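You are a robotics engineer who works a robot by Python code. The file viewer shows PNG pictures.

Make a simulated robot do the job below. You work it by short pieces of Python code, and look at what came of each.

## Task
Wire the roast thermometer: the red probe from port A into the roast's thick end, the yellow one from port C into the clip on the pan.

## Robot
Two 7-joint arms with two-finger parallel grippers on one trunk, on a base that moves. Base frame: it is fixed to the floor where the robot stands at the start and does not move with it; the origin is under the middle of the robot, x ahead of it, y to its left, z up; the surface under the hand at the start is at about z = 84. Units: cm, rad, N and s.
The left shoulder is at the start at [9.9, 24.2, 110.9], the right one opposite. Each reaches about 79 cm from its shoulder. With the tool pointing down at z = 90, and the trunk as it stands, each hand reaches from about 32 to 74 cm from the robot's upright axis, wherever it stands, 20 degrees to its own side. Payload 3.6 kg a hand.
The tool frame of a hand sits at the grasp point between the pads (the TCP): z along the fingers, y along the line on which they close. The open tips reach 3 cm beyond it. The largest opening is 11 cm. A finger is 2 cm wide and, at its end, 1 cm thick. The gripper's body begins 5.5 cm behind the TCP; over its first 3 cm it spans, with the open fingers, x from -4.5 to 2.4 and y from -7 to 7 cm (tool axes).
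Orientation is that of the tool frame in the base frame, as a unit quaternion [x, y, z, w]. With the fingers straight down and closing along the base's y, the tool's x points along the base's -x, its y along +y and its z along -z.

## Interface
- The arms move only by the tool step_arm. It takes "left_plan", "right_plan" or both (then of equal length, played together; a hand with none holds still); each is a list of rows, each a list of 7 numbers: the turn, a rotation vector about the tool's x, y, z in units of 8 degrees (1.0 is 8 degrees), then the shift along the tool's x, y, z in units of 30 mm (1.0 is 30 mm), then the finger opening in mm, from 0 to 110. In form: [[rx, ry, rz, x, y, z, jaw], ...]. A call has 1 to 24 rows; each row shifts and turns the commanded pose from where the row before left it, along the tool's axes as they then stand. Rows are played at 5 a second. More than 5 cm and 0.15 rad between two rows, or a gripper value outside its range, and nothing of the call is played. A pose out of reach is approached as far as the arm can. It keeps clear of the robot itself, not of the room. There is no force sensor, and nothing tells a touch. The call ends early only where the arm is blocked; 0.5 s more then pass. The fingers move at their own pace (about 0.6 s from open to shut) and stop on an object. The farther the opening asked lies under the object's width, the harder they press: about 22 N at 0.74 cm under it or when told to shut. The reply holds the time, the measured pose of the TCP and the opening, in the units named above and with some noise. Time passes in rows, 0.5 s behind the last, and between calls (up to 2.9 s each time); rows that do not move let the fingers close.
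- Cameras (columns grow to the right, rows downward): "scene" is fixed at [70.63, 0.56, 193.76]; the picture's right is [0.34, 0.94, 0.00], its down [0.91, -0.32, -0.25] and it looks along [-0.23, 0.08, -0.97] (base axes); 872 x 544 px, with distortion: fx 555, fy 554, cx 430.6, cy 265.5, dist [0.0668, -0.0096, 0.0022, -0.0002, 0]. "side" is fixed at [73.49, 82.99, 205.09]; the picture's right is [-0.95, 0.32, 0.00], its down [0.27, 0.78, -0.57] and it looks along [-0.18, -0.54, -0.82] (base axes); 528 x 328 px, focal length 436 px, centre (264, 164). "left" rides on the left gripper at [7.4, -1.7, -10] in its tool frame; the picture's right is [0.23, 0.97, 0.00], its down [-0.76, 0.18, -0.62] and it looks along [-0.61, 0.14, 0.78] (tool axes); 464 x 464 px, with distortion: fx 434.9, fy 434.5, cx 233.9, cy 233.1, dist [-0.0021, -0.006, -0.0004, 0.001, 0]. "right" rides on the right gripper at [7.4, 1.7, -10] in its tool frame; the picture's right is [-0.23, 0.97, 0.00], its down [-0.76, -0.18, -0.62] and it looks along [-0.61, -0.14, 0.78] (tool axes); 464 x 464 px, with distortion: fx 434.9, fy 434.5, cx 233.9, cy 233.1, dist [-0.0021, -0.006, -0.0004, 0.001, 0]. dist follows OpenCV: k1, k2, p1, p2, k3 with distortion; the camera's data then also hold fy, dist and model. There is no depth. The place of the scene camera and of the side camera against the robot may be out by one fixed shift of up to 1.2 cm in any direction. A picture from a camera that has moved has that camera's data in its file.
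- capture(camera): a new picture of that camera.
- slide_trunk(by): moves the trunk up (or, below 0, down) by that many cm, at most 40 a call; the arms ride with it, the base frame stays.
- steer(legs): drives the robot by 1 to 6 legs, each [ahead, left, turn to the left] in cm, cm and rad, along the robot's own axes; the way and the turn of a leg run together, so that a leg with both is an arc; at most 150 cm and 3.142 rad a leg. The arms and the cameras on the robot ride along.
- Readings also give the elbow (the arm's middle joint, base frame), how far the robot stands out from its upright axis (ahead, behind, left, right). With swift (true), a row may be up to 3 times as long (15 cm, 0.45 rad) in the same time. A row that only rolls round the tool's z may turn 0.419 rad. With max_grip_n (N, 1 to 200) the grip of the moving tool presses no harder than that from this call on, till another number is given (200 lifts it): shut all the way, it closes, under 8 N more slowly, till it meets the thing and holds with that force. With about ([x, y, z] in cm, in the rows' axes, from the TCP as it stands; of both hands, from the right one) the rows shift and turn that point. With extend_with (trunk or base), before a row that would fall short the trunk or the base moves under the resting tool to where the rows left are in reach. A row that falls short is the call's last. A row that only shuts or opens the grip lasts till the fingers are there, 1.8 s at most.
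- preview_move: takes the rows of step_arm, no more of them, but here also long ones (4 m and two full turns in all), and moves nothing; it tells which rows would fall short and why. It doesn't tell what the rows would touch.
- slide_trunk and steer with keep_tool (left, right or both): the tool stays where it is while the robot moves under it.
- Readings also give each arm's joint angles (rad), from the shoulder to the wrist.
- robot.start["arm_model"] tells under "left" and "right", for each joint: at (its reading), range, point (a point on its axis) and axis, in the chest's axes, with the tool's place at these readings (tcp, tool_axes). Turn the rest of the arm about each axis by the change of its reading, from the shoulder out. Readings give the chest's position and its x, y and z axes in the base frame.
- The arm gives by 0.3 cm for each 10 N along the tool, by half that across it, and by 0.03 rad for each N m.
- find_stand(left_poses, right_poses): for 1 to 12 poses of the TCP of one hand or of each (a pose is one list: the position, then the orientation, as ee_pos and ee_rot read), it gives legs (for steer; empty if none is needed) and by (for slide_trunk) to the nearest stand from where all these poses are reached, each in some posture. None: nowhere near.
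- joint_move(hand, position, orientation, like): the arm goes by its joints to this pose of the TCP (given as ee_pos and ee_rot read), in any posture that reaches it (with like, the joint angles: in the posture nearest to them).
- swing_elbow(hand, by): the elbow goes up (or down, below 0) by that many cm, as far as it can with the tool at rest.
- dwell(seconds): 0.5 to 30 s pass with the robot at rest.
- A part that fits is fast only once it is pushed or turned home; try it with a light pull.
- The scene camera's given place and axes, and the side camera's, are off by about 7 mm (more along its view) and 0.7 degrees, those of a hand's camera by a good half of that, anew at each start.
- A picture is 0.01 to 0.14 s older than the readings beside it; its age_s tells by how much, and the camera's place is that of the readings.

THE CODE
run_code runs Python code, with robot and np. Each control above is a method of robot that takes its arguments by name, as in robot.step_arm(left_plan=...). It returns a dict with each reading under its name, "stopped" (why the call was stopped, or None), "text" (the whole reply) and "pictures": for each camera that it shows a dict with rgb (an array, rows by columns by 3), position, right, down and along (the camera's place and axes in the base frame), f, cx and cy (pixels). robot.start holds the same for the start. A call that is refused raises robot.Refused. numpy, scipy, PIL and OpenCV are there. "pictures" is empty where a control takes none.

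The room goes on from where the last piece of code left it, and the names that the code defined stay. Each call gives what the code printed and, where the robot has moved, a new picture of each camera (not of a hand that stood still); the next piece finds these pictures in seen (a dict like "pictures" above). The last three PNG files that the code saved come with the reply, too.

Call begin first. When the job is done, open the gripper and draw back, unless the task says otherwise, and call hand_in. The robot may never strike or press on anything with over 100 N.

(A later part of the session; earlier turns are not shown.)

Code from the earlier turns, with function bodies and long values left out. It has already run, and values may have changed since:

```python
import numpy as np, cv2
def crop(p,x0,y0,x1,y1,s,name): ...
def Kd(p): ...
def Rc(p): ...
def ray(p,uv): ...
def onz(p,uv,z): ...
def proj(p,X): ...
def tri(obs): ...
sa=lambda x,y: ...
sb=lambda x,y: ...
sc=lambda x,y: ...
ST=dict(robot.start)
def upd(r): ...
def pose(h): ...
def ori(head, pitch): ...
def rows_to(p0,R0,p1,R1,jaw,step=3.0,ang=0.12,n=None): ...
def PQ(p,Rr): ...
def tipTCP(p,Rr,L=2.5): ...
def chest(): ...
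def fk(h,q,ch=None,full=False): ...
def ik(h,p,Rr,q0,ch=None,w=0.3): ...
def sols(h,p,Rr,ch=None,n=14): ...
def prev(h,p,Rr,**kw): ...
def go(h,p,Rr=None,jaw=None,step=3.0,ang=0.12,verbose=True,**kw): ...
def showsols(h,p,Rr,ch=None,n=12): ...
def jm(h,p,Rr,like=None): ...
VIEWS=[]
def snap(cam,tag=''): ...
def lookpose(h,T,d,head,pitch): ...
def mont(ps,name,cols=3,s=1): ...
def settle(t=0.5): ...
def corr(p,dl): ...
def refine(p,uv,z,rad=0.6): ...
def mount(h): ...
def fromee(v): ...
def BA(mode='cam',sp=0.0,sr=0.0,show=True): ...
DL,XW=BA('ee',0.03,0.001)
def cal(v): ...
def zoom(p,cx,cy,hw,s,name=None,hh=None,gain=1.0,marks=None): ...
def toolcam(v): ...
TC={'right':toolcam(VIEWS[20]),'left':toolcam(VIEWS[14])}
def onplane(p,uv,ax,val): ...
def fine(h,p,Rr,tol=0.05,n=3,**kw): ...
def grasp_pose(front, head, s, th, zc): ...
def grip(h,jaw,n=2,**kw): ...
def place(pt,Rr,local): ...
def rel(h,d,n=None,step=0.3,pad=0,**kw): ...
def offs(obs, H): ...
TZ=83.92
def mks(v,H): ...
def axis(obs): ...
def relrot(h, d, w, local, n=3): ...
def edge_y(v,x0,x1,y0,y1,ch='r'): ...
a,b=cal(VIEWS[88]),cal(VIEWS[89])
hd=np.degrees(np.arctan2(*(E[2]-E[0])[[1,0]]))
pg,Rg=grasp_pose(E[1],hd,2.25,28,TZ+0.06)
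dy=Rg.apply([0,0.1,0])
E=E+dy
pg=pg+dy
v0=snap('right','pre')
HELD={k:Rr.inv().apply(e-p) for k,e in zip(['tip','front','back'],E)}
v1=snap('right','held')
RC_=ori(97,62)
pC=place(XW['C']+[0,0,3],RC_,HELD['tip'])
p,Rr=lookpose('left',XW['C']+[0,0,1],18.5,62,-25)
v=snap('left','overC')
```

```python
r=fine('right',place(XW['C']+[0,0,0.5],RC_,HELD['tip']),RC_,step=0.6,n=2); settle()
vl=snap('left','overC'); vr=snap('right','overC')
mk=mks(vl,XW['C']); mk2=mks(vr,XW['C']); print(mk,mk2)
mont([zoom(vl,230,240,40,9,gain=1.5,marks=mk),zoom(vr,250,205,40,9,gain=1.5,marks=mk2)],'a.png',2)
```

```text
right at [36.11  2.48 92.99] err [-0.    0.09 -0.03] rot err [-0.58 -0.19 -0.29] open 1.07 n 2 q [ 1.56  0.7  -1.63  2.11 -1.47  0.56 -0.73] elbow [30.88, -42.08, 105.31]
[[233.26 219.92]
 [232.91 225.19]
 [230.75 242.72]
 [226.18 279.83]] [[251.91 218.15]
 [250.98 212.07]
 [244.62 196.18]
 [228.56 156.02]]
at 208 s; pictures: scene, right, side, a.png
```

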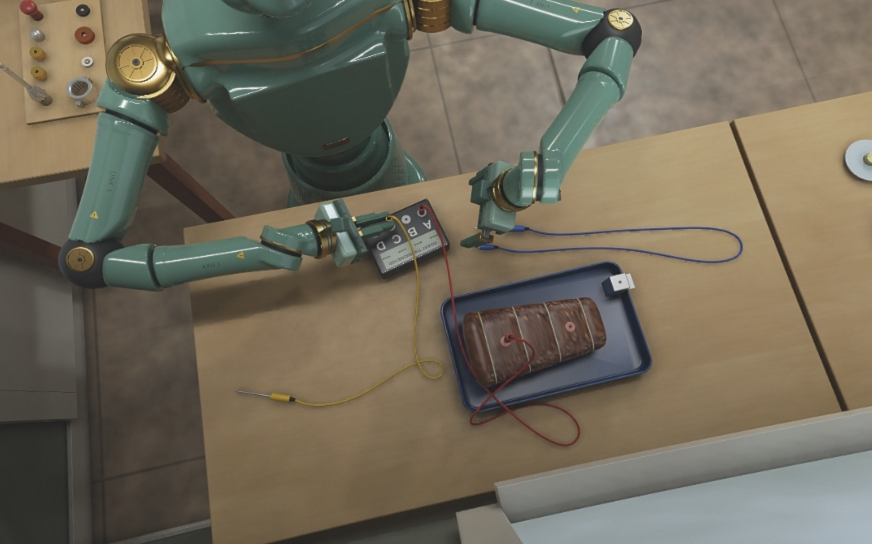

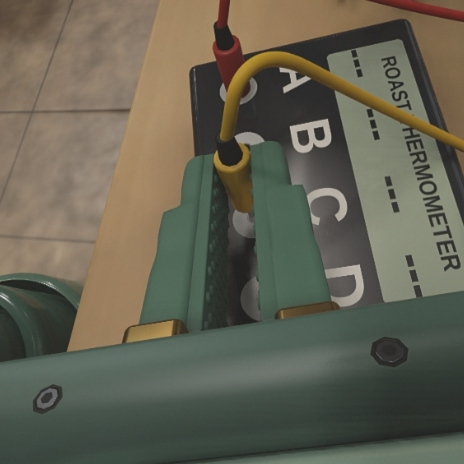

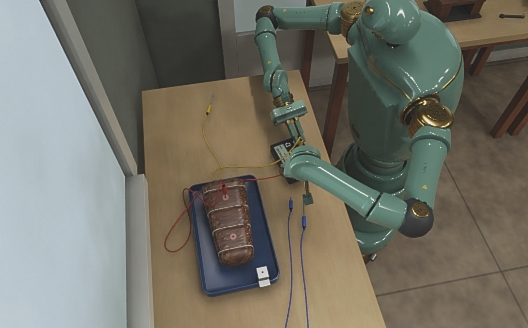

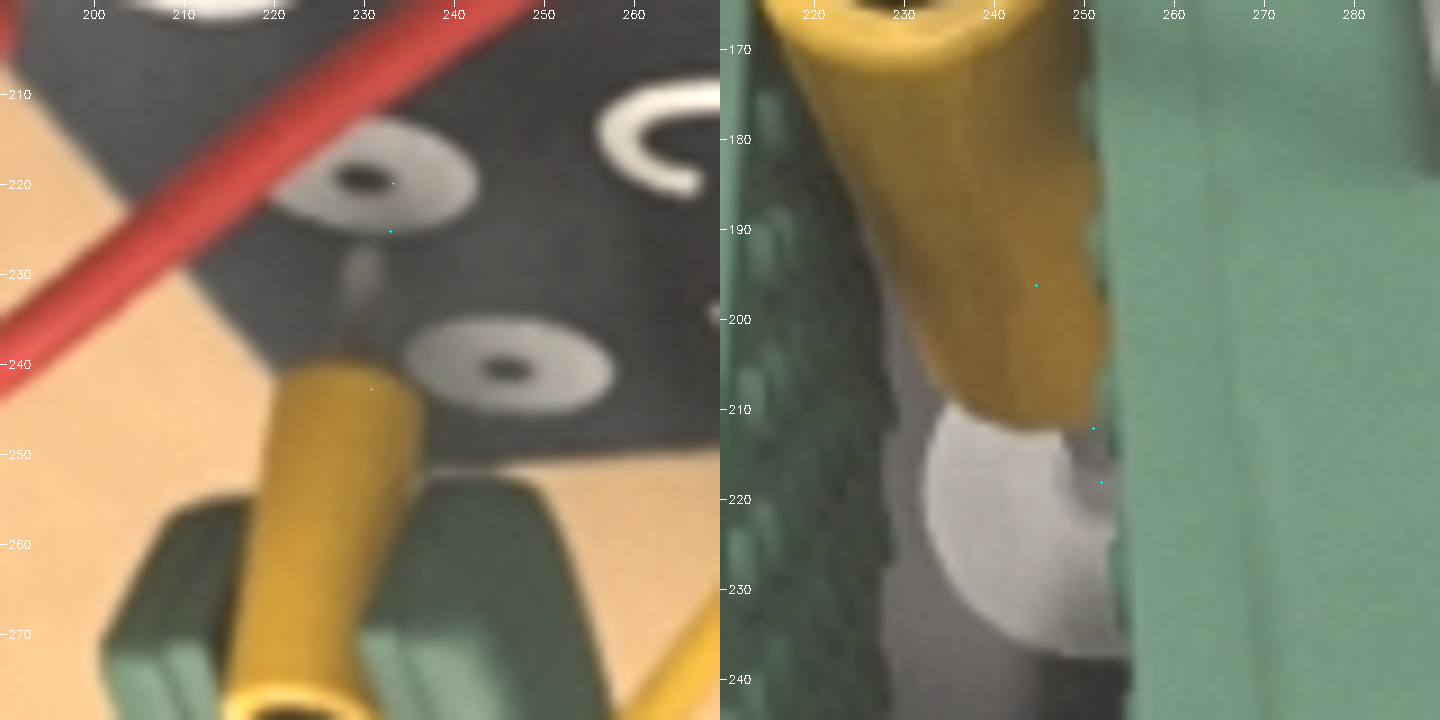

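```python
d,e=offs([(cal(vl),(230,219.3),(230.2,226)),(cal(vr),(252.8,217.1),(251.3,213))],XW['C']); print(d,e)
ims=[]
for dd in ([-d[0],-d[1],-0.35],[0,0,-0.35]):
    rel('right',dd,step=0.12); vl=snap('left','insC'); vr=snap('right','insC'); ims+=[zoom(vl,230,235,35,8,gain=1.5),zoom(vr,250,210,35,8,gain=1.5)]
mont(ims,'a.png',2)
```

```text
[ 0.03 -0.06  0.53] [-0.3   0.05  0.17  0.03]
right moved [-0.15 -0.08 -0.22] asked [-0.03  0.06 -0.35] rot [0. 0. 0.] at [35.97  2.4  92.79] open 1.07
right moved [-0.02  0.02 -0.31] asked [ 0.    0.   -0.35] rot [-0.08  0.12  0.27] at [35.95  2.42 92.48] open 1.07
at 209 s; pictures: scene, right, side, a.png
```

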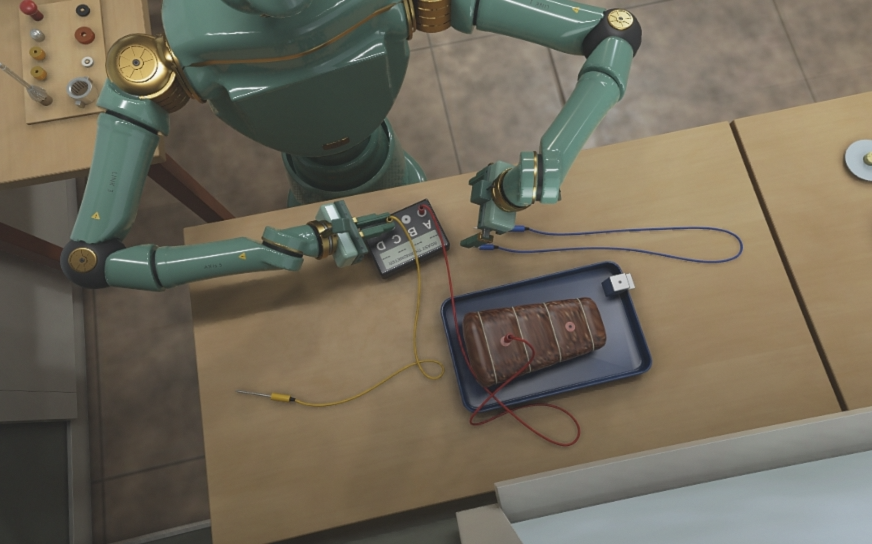

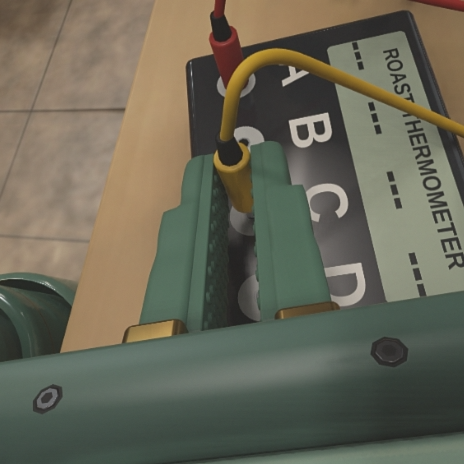

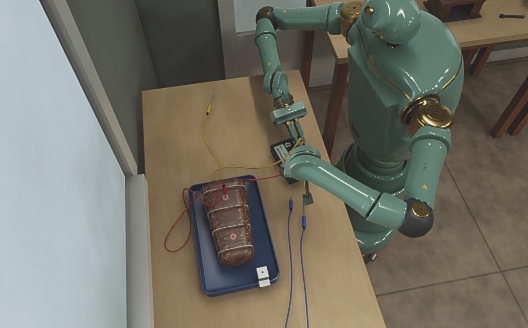

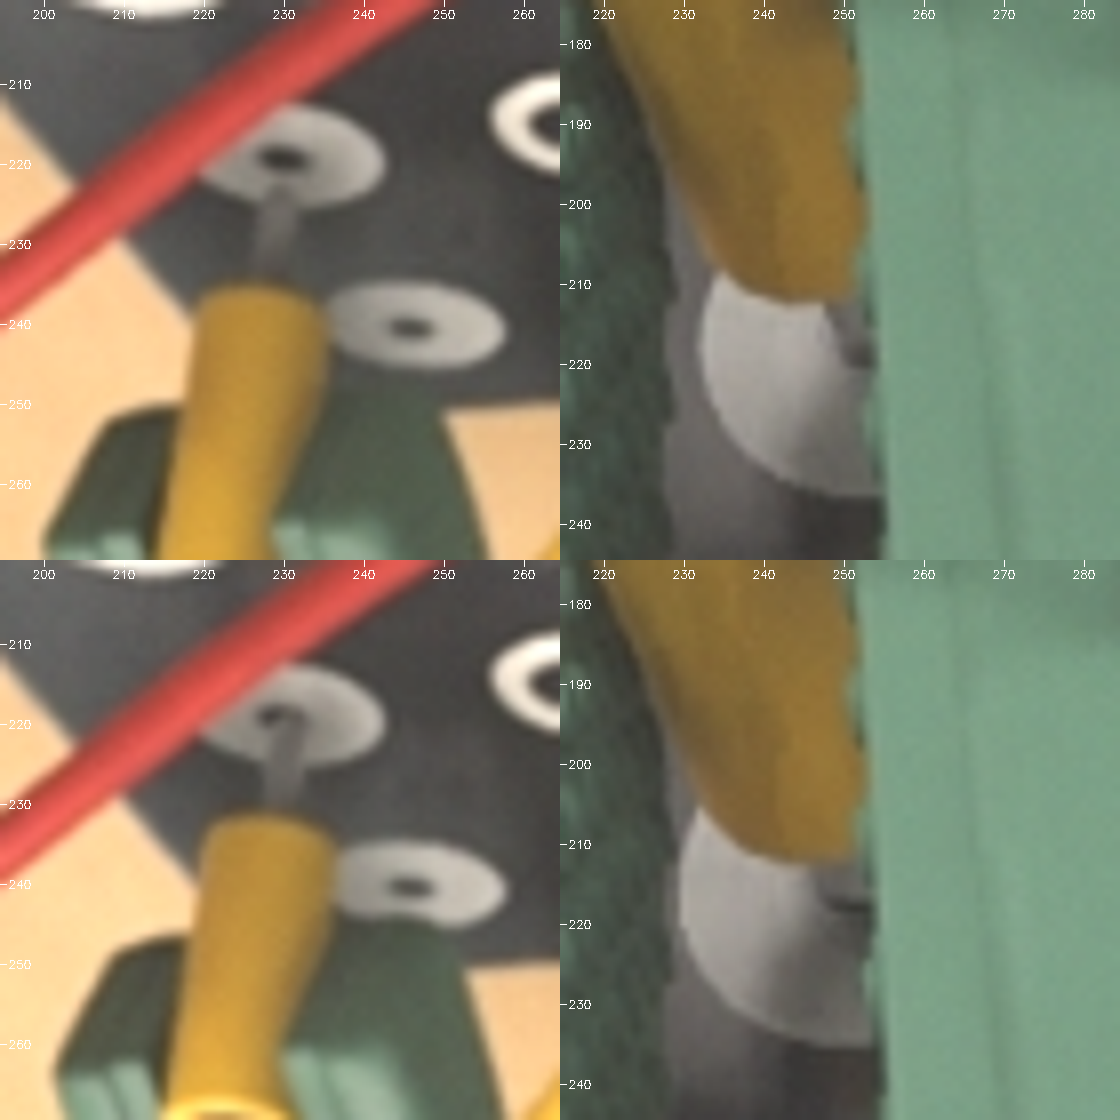

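```python
z0=pose('right')[0][2]; cmd=0; ims=[]
for dd in ([-0.03,0,-0.35],[0,0,-0.45],[0,0,-0.4]):
    rel('right',dd,step=0.12); cmd-=dd[2]; lag=cmd-(z0-pose('right')[0][2]); print('  cmd',cmd,'lag',round(lag,2))
    vl=snap('left','insC'); vr=snap('right','insC'); ims+=[zoom(vl,230,235,35,6,gain=1.5),zoom(vr,250,205,35,6,gain=1.5)]
    if lag>0.3: break
mont(ims[0::2]+ims[1::2],'a.png',len(ims)//2)
```

```text
right moved [ 0.08  0.17 -0.38] asked [-0.03  0.   -0.35] rot [ 0.2  -0.23 -0.24] at [36.03  2.59 92.1 ] open 1.07
  cmd 0.35 lag -0.03
right moved [-0.1  -0.02 -0.31] asked [ 0.    0.   -0.45] rot [ 0.06  0.16 -0.1 ] at [35.93  2.57 91.79] open 1.07
  cmd 0.8 lag 0.11
right moved [ 0.08 -0.07 -0.31] asked [ 0.   0.  -0.4] rot [ 0.49 -0.36 -0.14] at [36.01  2.5  91.48] open 1.06
  cmd 1.2000000000000002 lag 0.2
at 212 s; pictures: scene, right, side, a.png
```

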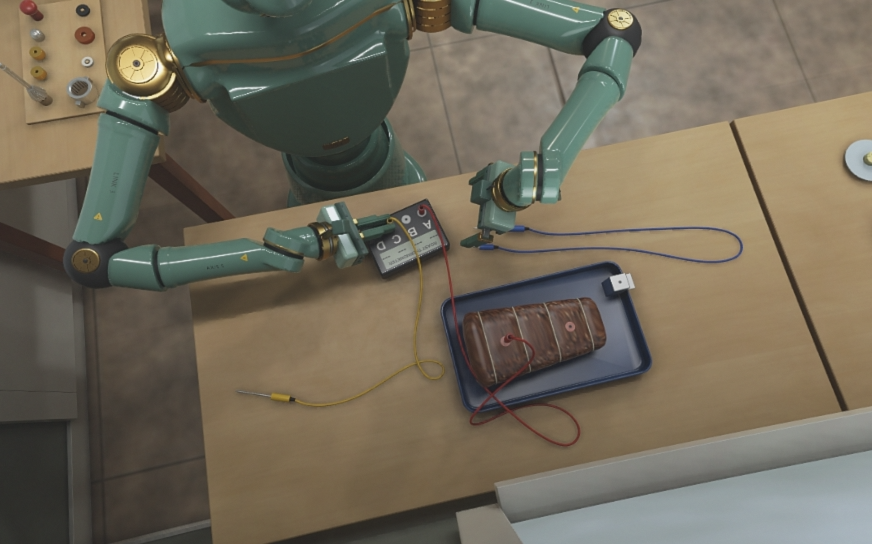

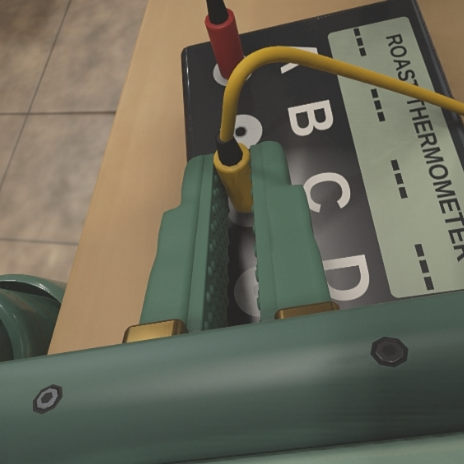

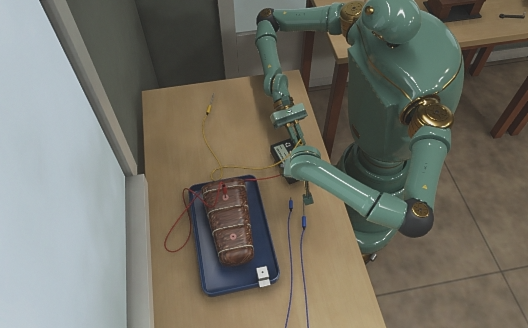

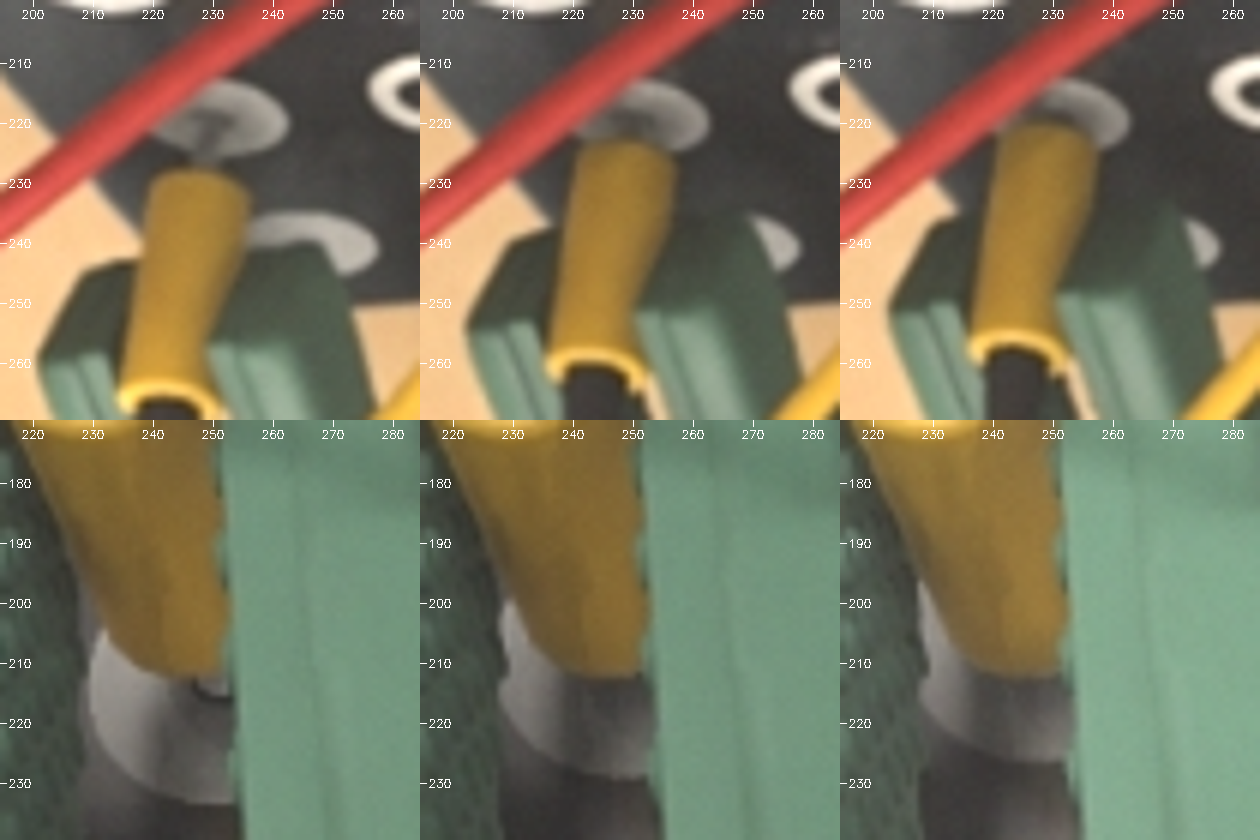

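```python
ims=[]
for dd in ([0,0,-0.3],[0,0,-0.25],[0,0,-0.2]):
    rel('right',dd,step=0.1); cmd-=dd[2]; lag=cmd-(z0-pose('right')[0][2]); print('  cmd',cmd,'lag',round(lag,2))
    vl=snap('left','insC'); vr=snap('right','insC'); ims+=[zoom(vl,230,235,35,6,gain=1.5),zoom(vr,250,205,35,6,gain=1.5)]
    if lag>0.55: break
mont(ims[0::2]+ims[1::2],'a.png',len(ims)//2)
```

```text
right moved [ 0.02 -0.03 -0.33] asked [ 0.   0.  -0.3] rot [-0.3   0.05  0.04] at [36.03  2.47 91.15] open 1.06
  cmd 1.5000000000000002 lag 0.17
right moved [ 0.05  0.09 -0.14] asked [ 0.    0.   -0.25] rot [ 0.3  -0.05 -0.04] at [36.08  2.56 91.01] open 1.06
  cmd 1.7500000000000002 lag 0.28
right moved [ 0.02 -0.02 -0.02] asked [ 0.   0.  -0.2] rot [0.33 0.1  0.34] at [36.1   2.54 90.99] open 1.06
  cmd 1.9500000000000002 lag 0.46
at 214 s; pictures: scene, right, side, a.png
```

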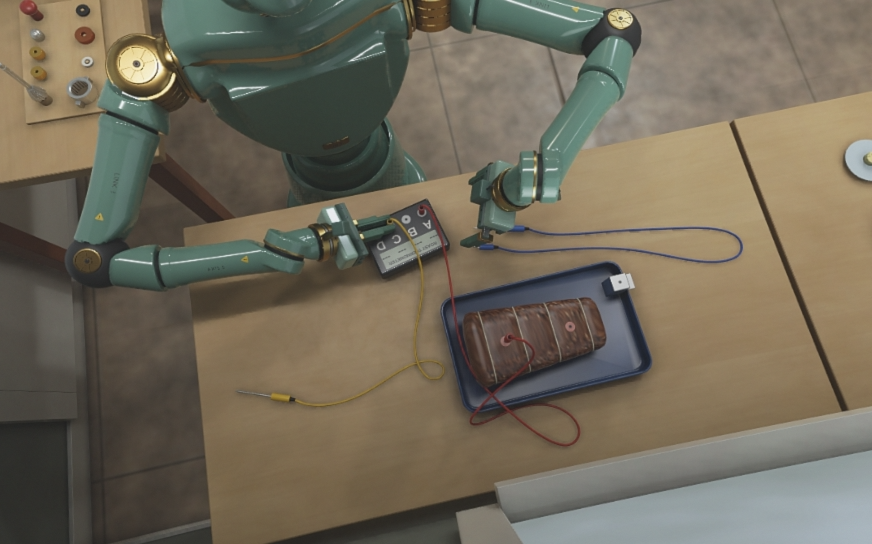

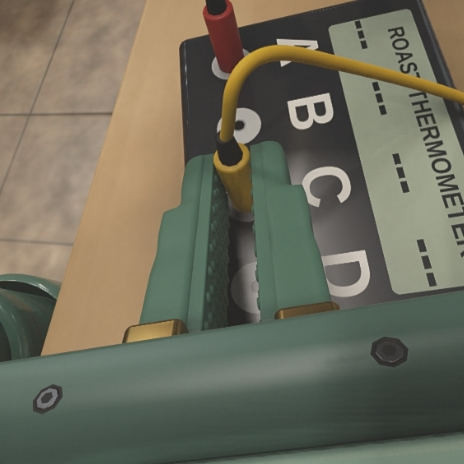

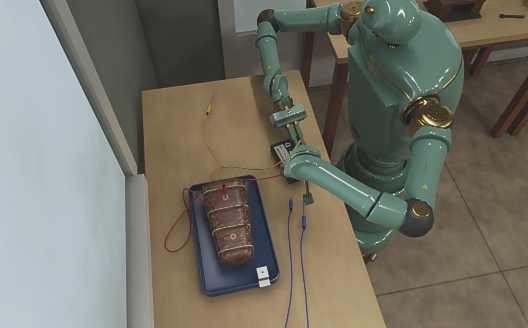

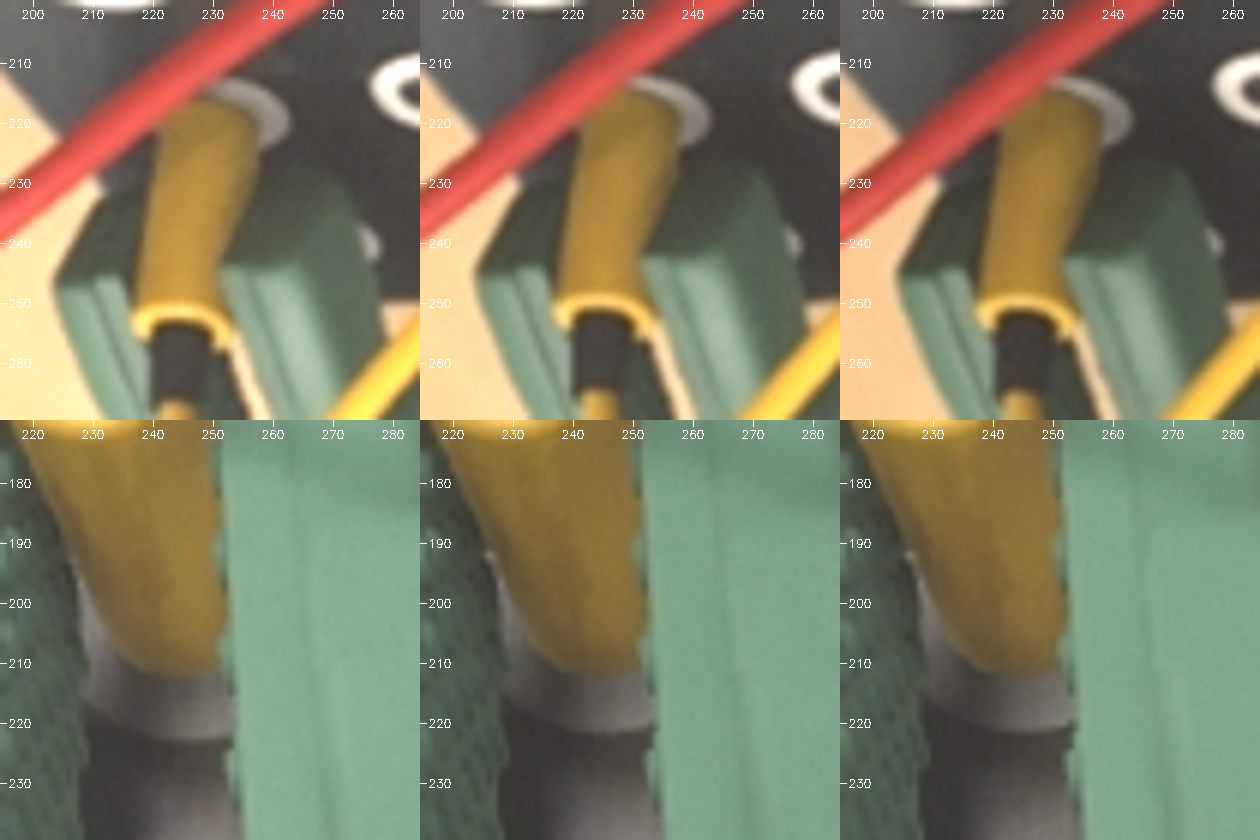

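```python
ims=[]
for dd in ([0,0,0.42],[0,0,0.2]):
    rel('right',dd,step=0.1); cmd-=dd[2]; lag=cmd-(z0-pose('right')[0][2]); print('  cmd',cmd,'lag',round(lag,2))
    vl=snap('left','insC'); vr=snap('right','insC'); ims+=[zoom(vl,230,235,35,6,gain=1.5),zoom(vr,250,205,35,6,gain=1.5)]
mont(ims[0::2]+ims[1::2],'a.png',len(ims)//2)
```

```text
right moved [0.   0.02 0.01] asked [0.   0.   0.42] rot [-0.34  0.15  0.19] at [36.1   2.56 91.  ] open 1.06
  cmd 1.5300000000000002 lag 0.05
right moved [0.02 0.02 0.02] asked [0.  0.  0.2] rot [-0.55  0.15  0.02] at [36.12  2.58 91.02] open 1.06
  cmd 1.3300000000000003 lag -0.13
at 216 s; pictures: scene, side, a.png
```

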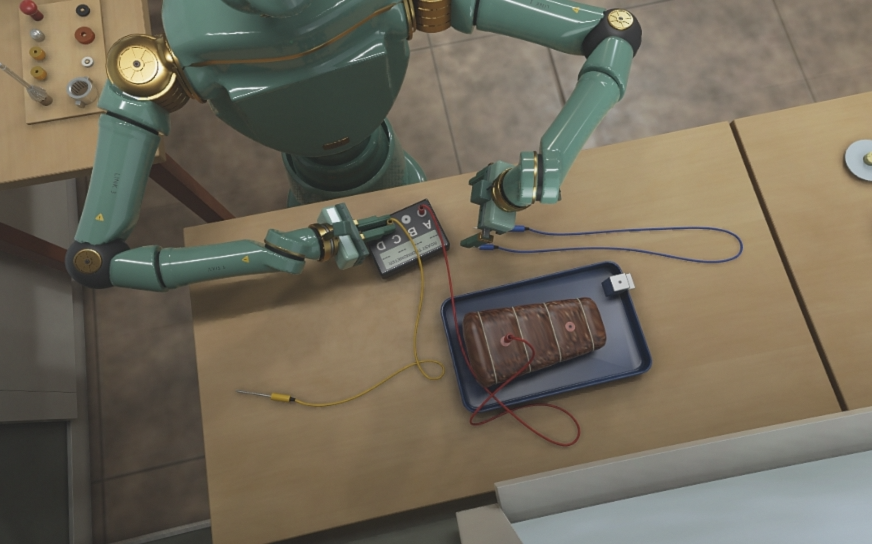

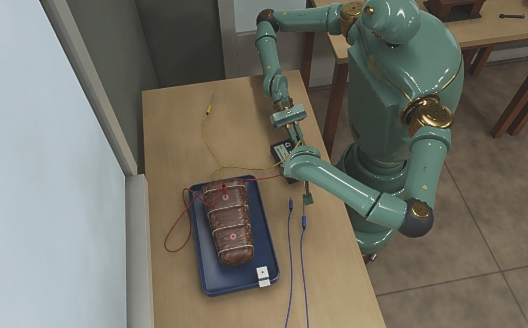

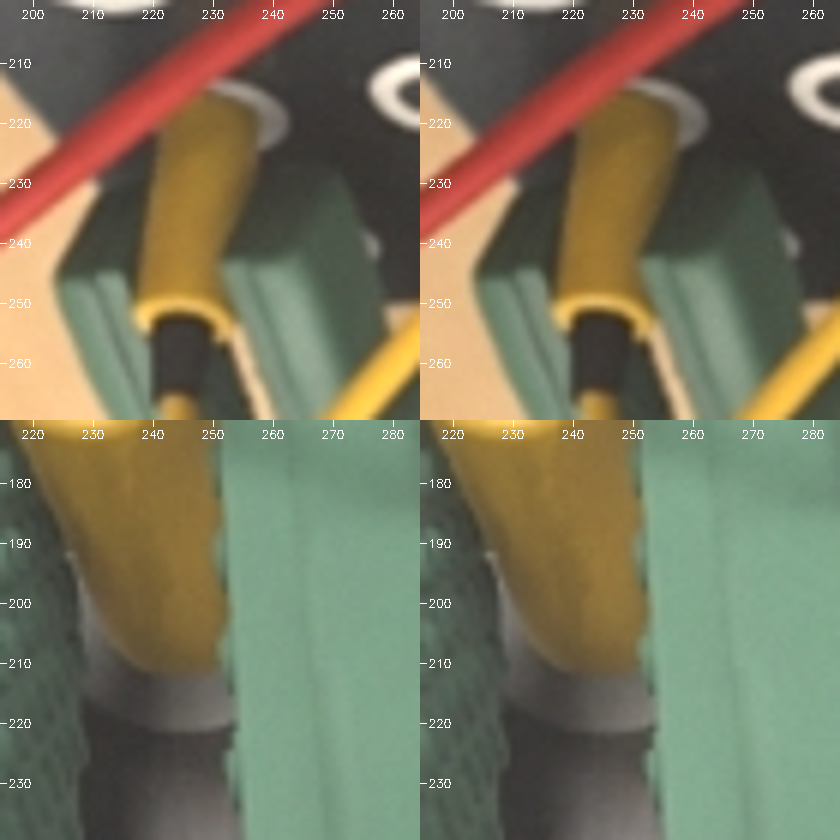

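```python
rel('right',[0,0,-0.17],step=0.1)
grip('right',30,3)
p,Rr=pose('right'); f=np.array([np.cos(np.radians(97)),np.sin(np.radians(97)),0])
r=go('right',p-6*f+[0,0,3],Rr,step=1.0)
vl2=snap('left','relC')
r=go('right',[48,-14,102],ori(90,50),step=2.5)
p,Rr=pose('left'); r=go('left',p+[0,8,12],Rr)
r=upd(robot.steer(legs=[[3.5,0,0.12]])); print(ST['robot x, y, heading'],ST['right_ee_pos'],ST['left_ee_pos'])
ps=[]
for (T,d,hd,pt) in [([57.7,-28,84.5],12,10,35),([57.7,-28.5,84.5],10,60,20)]:
    p,Rr=lookpose('right',T,d,hd,pt)
    r=go('right',p,Rr,jaw=100)
    if r.get('stopped'): break
    settle(); ps.append(snap('right','leads')); print(len(VIEWS)-1,ST['right_elbow'])
mont(ps,'a.png',2,1.6)
zoom(vl2,220,205,70,5,'b.png',gain=1.3)
```

```text
right moved [-0.01  0.01  0.01] asked [ 0.    0.   -0.17] rot [ 0.01 -0.14 -0.08] at [36.11  2.59 91.03] open 1.06
right open 3.03 [36.02, 2.54, 90.75]
right at [36.62 -3.43 93.78] err [-0.13 -0.01  0.03] rot err [ 0.01 -0.08  0.14] open 3.03 q [ 1.52  0.89 -1.55  2.15 -1.29  0.69 -1.01]
right at [ 48.18 -14.09 102.33] err [ 0.18 -0.09  0.33] rot err [0.27 0.19 0.18] open 3.03 q [ 1.8   0.95 -1.49  1.78 -1.24  1.22 -1.23]
left at [ 41.12  28.33 109.39] err [-0.09 -0.02 -0.22] rot err [-0.04 -0.15  0.03] open 11.01 q [ 2.1   1.09 -1.49  1.73 -1.72  2.23  1.09]
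[-0.2, -0.37, 0.122] [52.85, -7.43, 102.23] [41.11, 33.71, 109.45]
right at [ 58.59 -29.76  96.58] err [ 0.04 -0.19  0.21] rot err [ 0.06 -0.16 -0.24] open 9.98 q [ 1.92  1.33 -1.69  2.04 -2.31  1.28  0.41]
118 [26.45, -50.83, 112.63]
right at [ 60.38 -26.62  93.91] err [-0.05 -0.03 -0.02] rot err [0.17 0.13 0.25] open 9.98 q [ 1.9   1.1  -1.71  1.61 -1.78  1.43 -0.86]
119 [32.4, -47.03, 112.96]
at 230 s; pictures: scene, right, left, side, a.png, b.png
```

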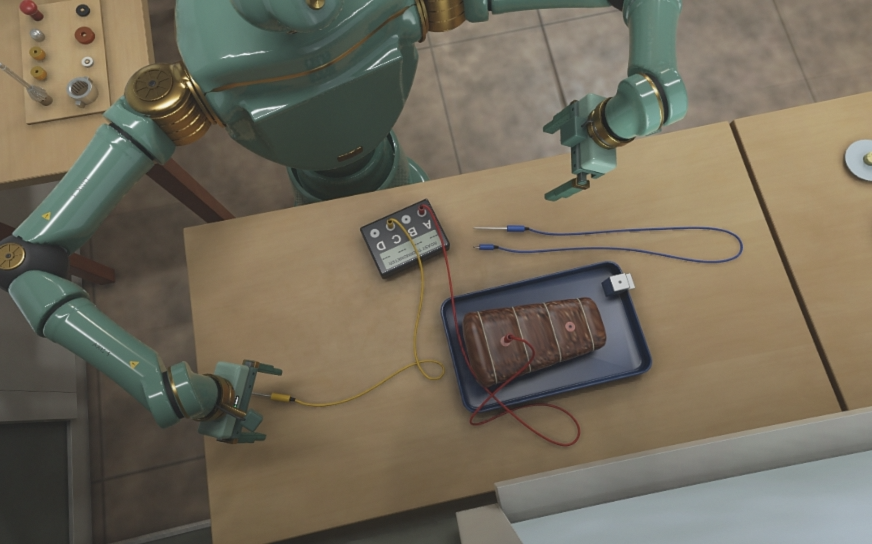

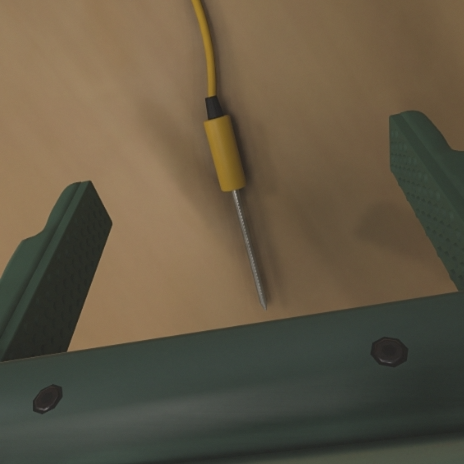

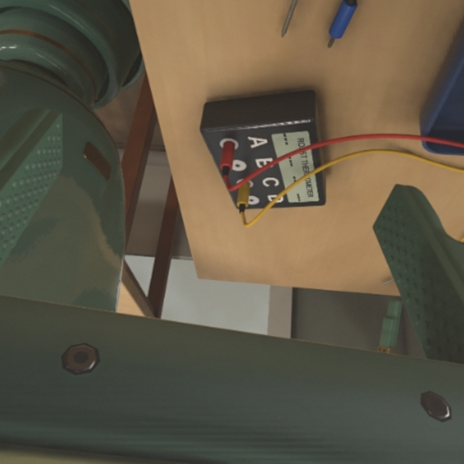

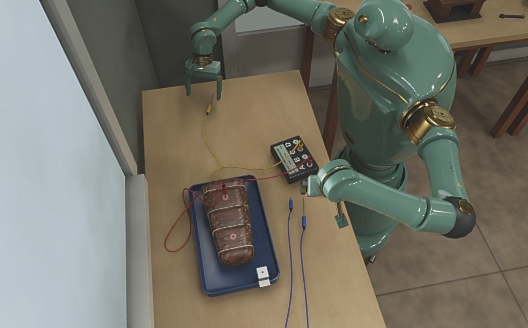

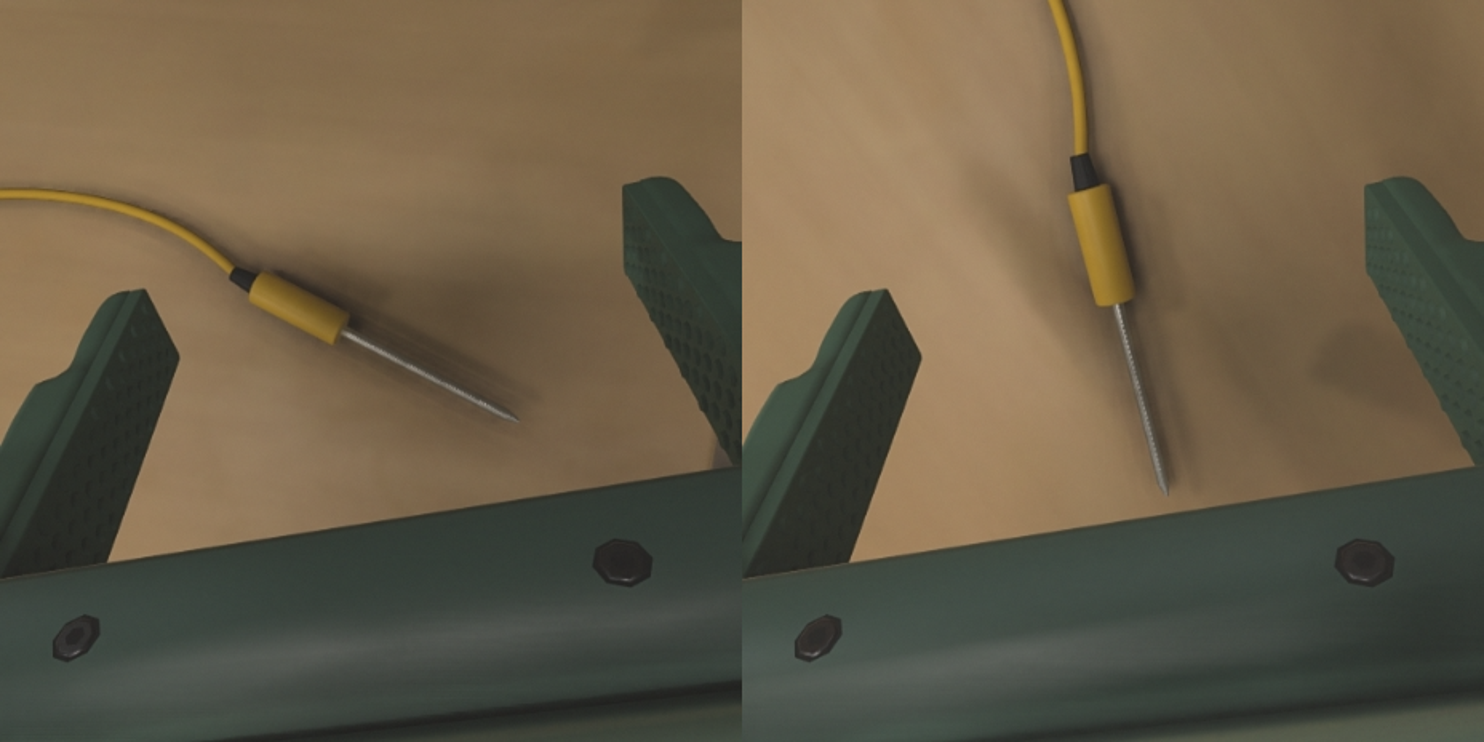

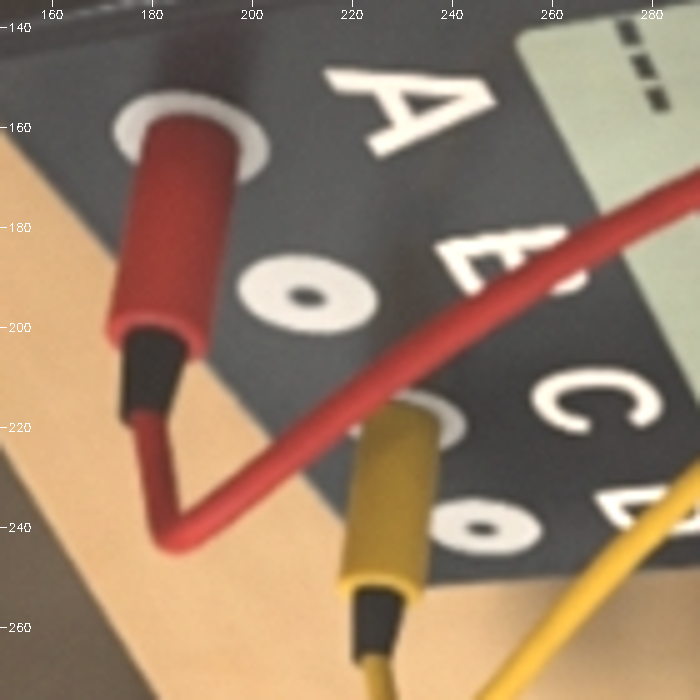

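```python
a,b=cal(VIEWS[118]),cal(VIEWS[119])
obs=[((324.5,262.5),(266,309.5)),((214.3,207),(232.8,187.5)),((160.5,179),(216,118.5))]
for ua,ub in obs: print(tri([(a,ua),(b,ub)]),onz(a,ua,84.54),onz(b,ub,84.54))
E=np.array([(onz(a,ua,84.54)+onz(b,ub,84.54))/2 for ua,ub in obs])
hd=np.degrees(np.arctan2(*(E[2]-E[0])[[1,0]])); print(hd,np.linalg.norm(E[1]-E[0]),np.linalg.norm(E[2]-E[1]))
pg,Rg=grasp_pose(E[1],hd,2.8,28,TZ+0.06); print(pg)
r=go('right',pg+[1,2,7],Rg,jaw=30)
r=fine('right',pg+[0,0,1.5],Rg,step=1.5,n=2); settle(); v=snap('right','pre')
zoom(v,232,160,90,5,'a.png',gain=1.6,marks=proj(cal(v),E))
zoom(snap('scene'),425,360,30,12,'b.png',gain=1.3)
```

```text
(array([ 55.85, -32.98,  84.78]), [0.02, 0.02]) [ 55.84 -33.01  84.54] [ 55.75 -33.07  84.54]
(array([ 59.02, -26.79,  84.4 ]), [0.03, 0.03]) [ 59.05 -26.83  84.54] [ 59.03 -26.75  84.54]
(array([ 60.73, -23.71,  84.59]), [0.0, 0.0]) [ 60.73 -23.7   84.54] [ 60.72 -23.71  84.54]
62.1568303648497 7.042356338235742 3.5199871052053404
[ 60.59 -23.85  87.06]
right at [ 61.66 -21.81  93.93] err [ 0.07  0.04 -0.13] rot err [-0.03  0.25  0.02] open 2.97 q [ 2.06  0.4  -2.19  1.09 -2.01  2.12 -1.14]
right at [ 60.7  -23.74  88.58] err [0.11 0.11 0.02] rot err [0.09 0.32 0.1 ] open 2.97 n 2 q [ 1.99  0.47 -2.17  1.18 -2.04  2.02 -1.03] elbow [42.38, -31.51, 115.0]
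at 235 s; pictures: scene, right, side, a.png, b.png
```

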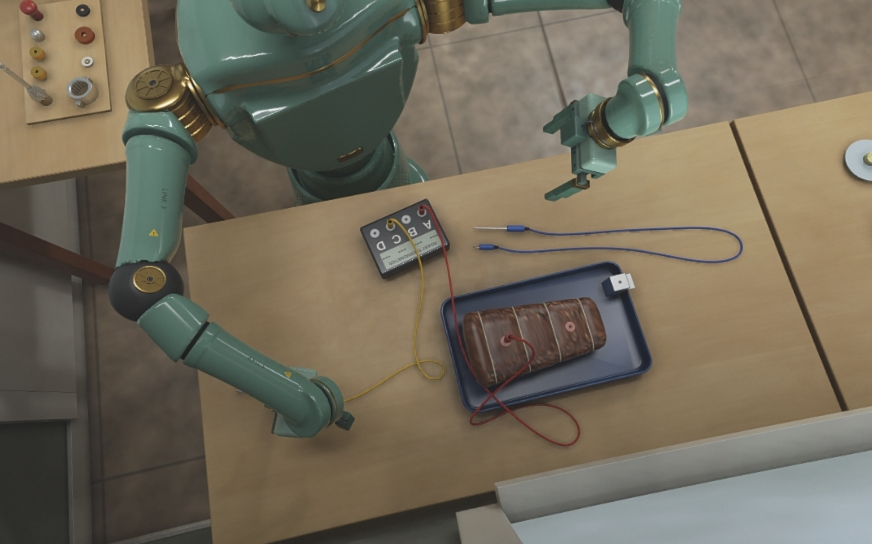

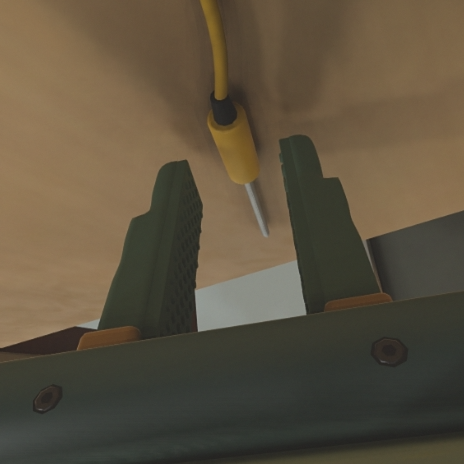

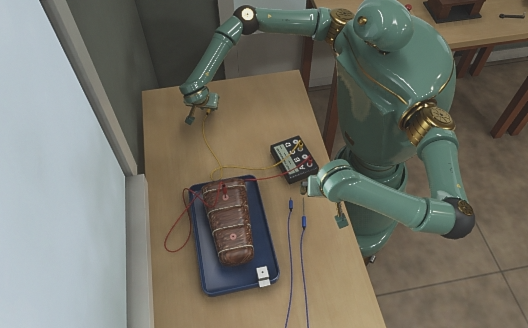

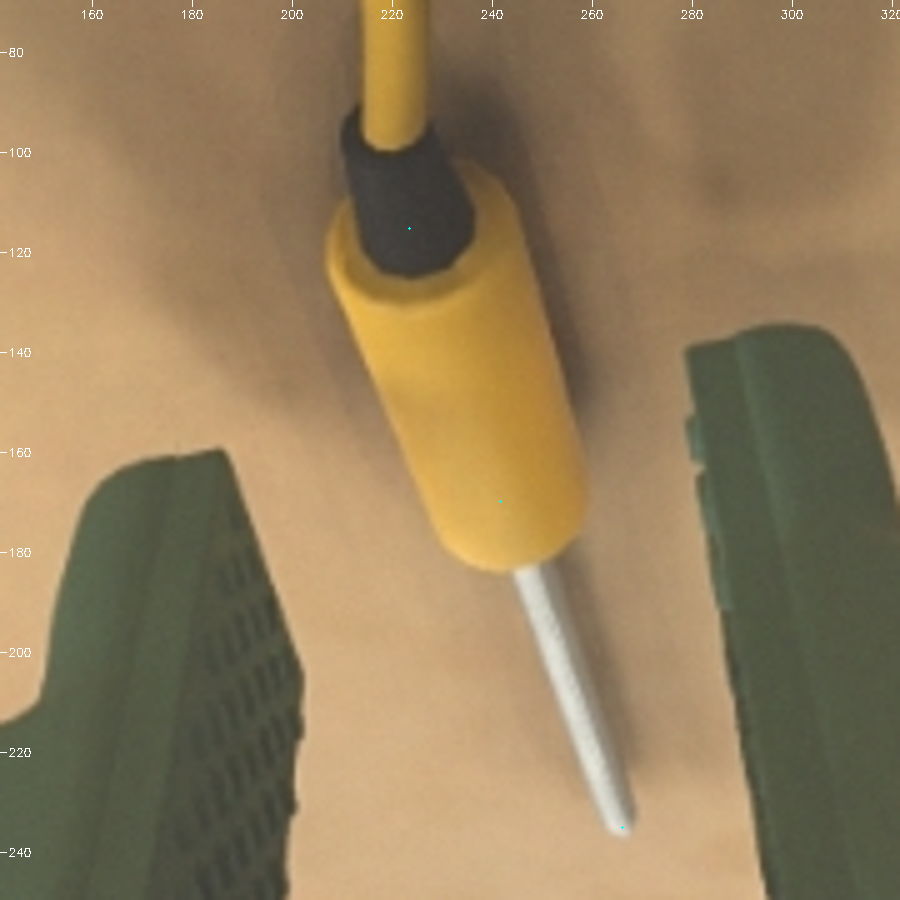

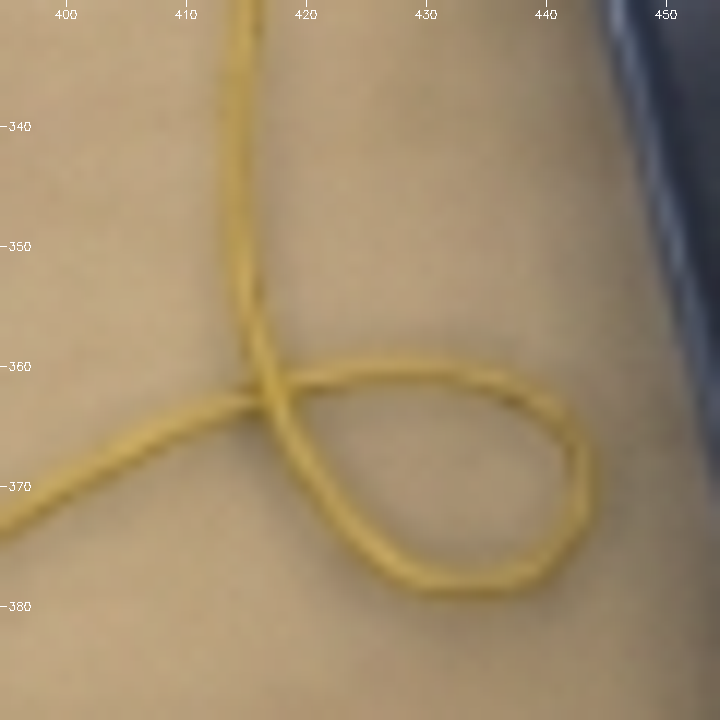

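```python
r=go('right',pg+[0,0,0.5],Rg,step=0.5); r=fine('right',pg+[0,0,0.0],Rg,step=0.3,n=2)
v0=snap('right','pre')
grip('right',17); grip('right',0,4)
v=snap('right','grasp')
p,Rr=pose('right')
HELD={k:Rr.inv().apply(e-p) for k,e in zip(['tip','front','back'],E)}; print(HELD)
r=go('right',p+[0,0,4],Rg,step=1.0); v1=snap('right','held')
mont([zoom(x,240,195,70,4,gain=1.8,marks=proj(TC['right'],list(HELD.values()))) for x in (v0,v,v1)],'a.png',3)
r=go('right',[61,-21,104],ori(62,5),step=2,ang=0.1)
r=go('right',[60,-15,113],ori(60,62),step=2,ang=0.1)
```

```text
right at [ 60.54 -23.77  87.63] err [-0.05  0.08  0.07] rot err [ 0.42  0.04 -0.37] open 2.97 q [ 1.97  0.48 -2.16  1.19 -2.04  1.99 -1.01]
right at [ 60.59 -23.86  87.05] err [-0.   -0.01 -0.01] rot err [-0.04 -0.18  0.06] open 2.97 n 2 q [ 1.96  0.48 -2.16  1.18 -2.04  1.98 -1.  ] elbow [42.32, -31.41, 114.46]
right open 1.73 [60.59, -23.85, 87.07]
right open 1.2 [60.63, -23.85, 87.07]
{'tip': array([-7.97,  0.01,  7.12]), 'front': array([-1.76, -0.03,  3.81]), 'back': array([1.34, 0.02, 2.15])}
right at [ 60.52 -23.88  90.95] err [-0.11 -0.03 -0.12] rot err [0.12 0.05 0.09] open 1.2 q [ 2.05  0.48 -2.19  1.21 -2.03  2.05 -1.05]
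right at [ 60.94 -20.88 104.1 ] err [-0.06  0.12  0.1 ] rot err [-0.15 -0.3  -0.11] open 1.2 q [ 2.21  0.78 -1.85  1.44 -1.86  1.89 -0.94]
right at [ 60.16 -15.12 112.96] err [ 0.16 -0.12 -0.04] rot err [-0.05  0.13  0.06] open 1.2 q [ 1.87  1.15 -1.31  1.83 -1.44  0.96 -0.54]
at 245 s; pictures: scene, right, side, a.png
```

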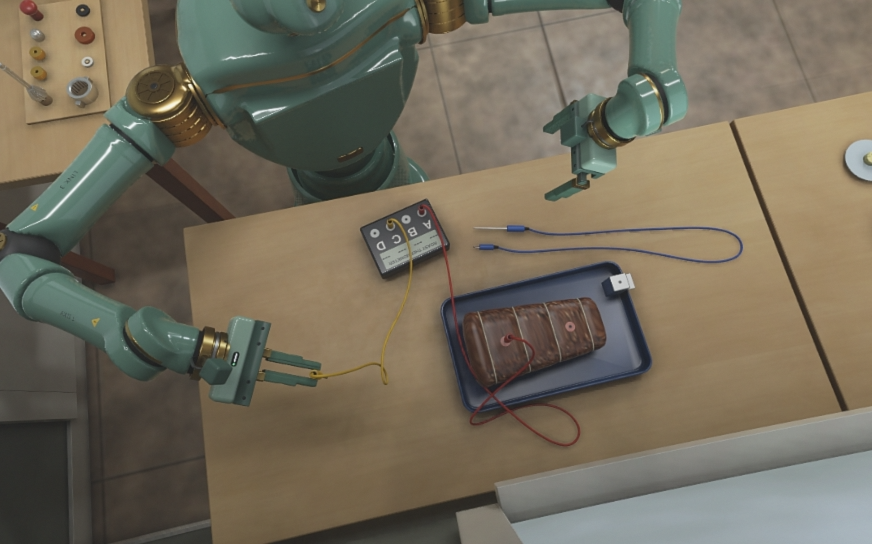

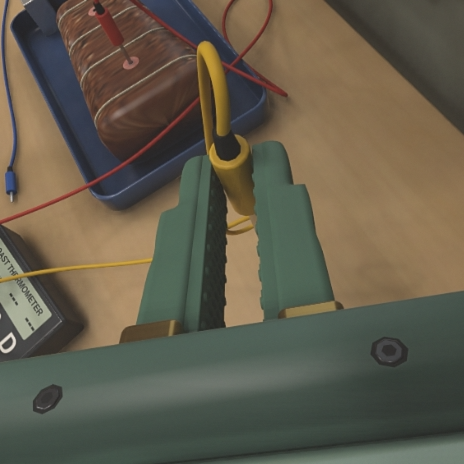

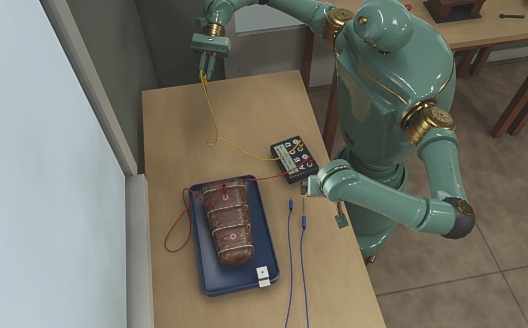

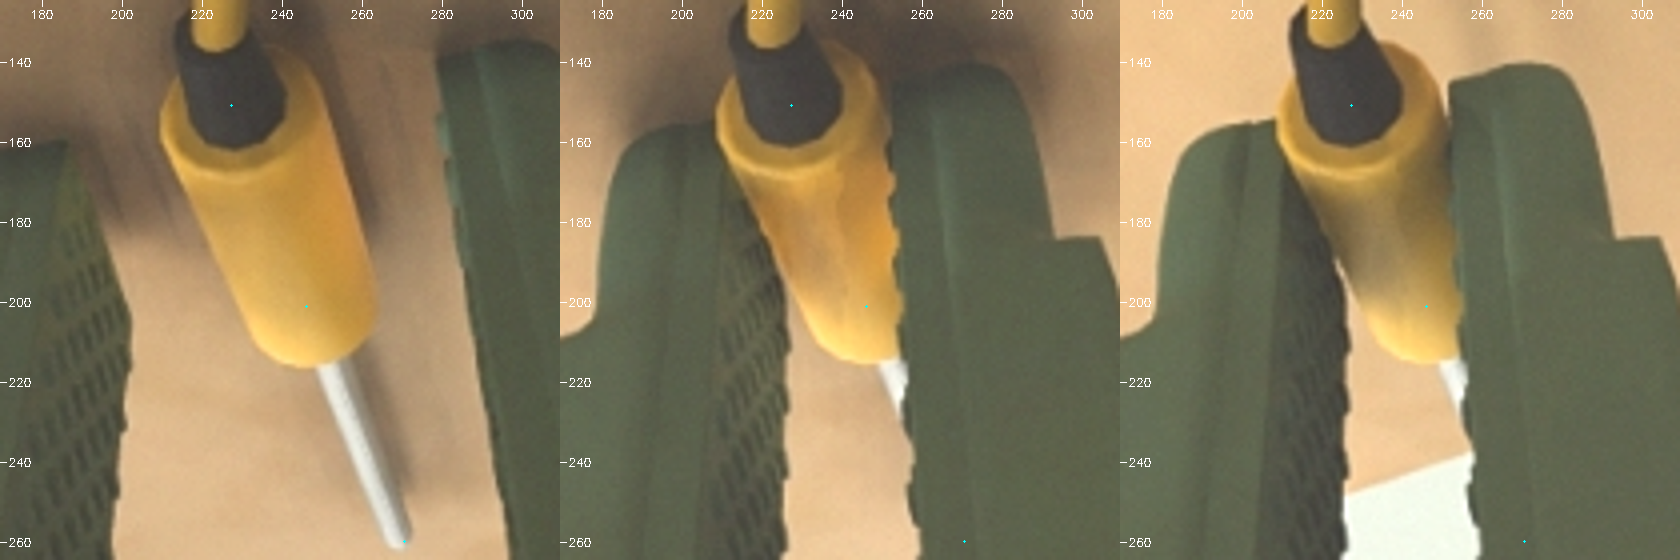

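```python
for k in HELD: HELD[k][1]=0.0
r=go('right',[60,-12,130],ori(55,62),step=2,ang=0.1); settle(1.0); print(ST['right_elbow'])
s=snap('side'); s2=snap('scene')
mont([zoom(s,240,100,100,4,gain=1.2),zoom(s2,390,300,100,4,gain=1.2)],'a.png',2)
```

```text
right at [ 60.05 -11.99 129.96] err [ 0.05  0.01 -0.04] rot err [ 0.02 -0.03  0.04] open 1.2 q [ 2.23  0.88 -1.27  1.54 -1.59  1.32 -0.39]
[34.44, -42.53, 121.43]
at 249 s; pictures: scene, right, side, a.png
```

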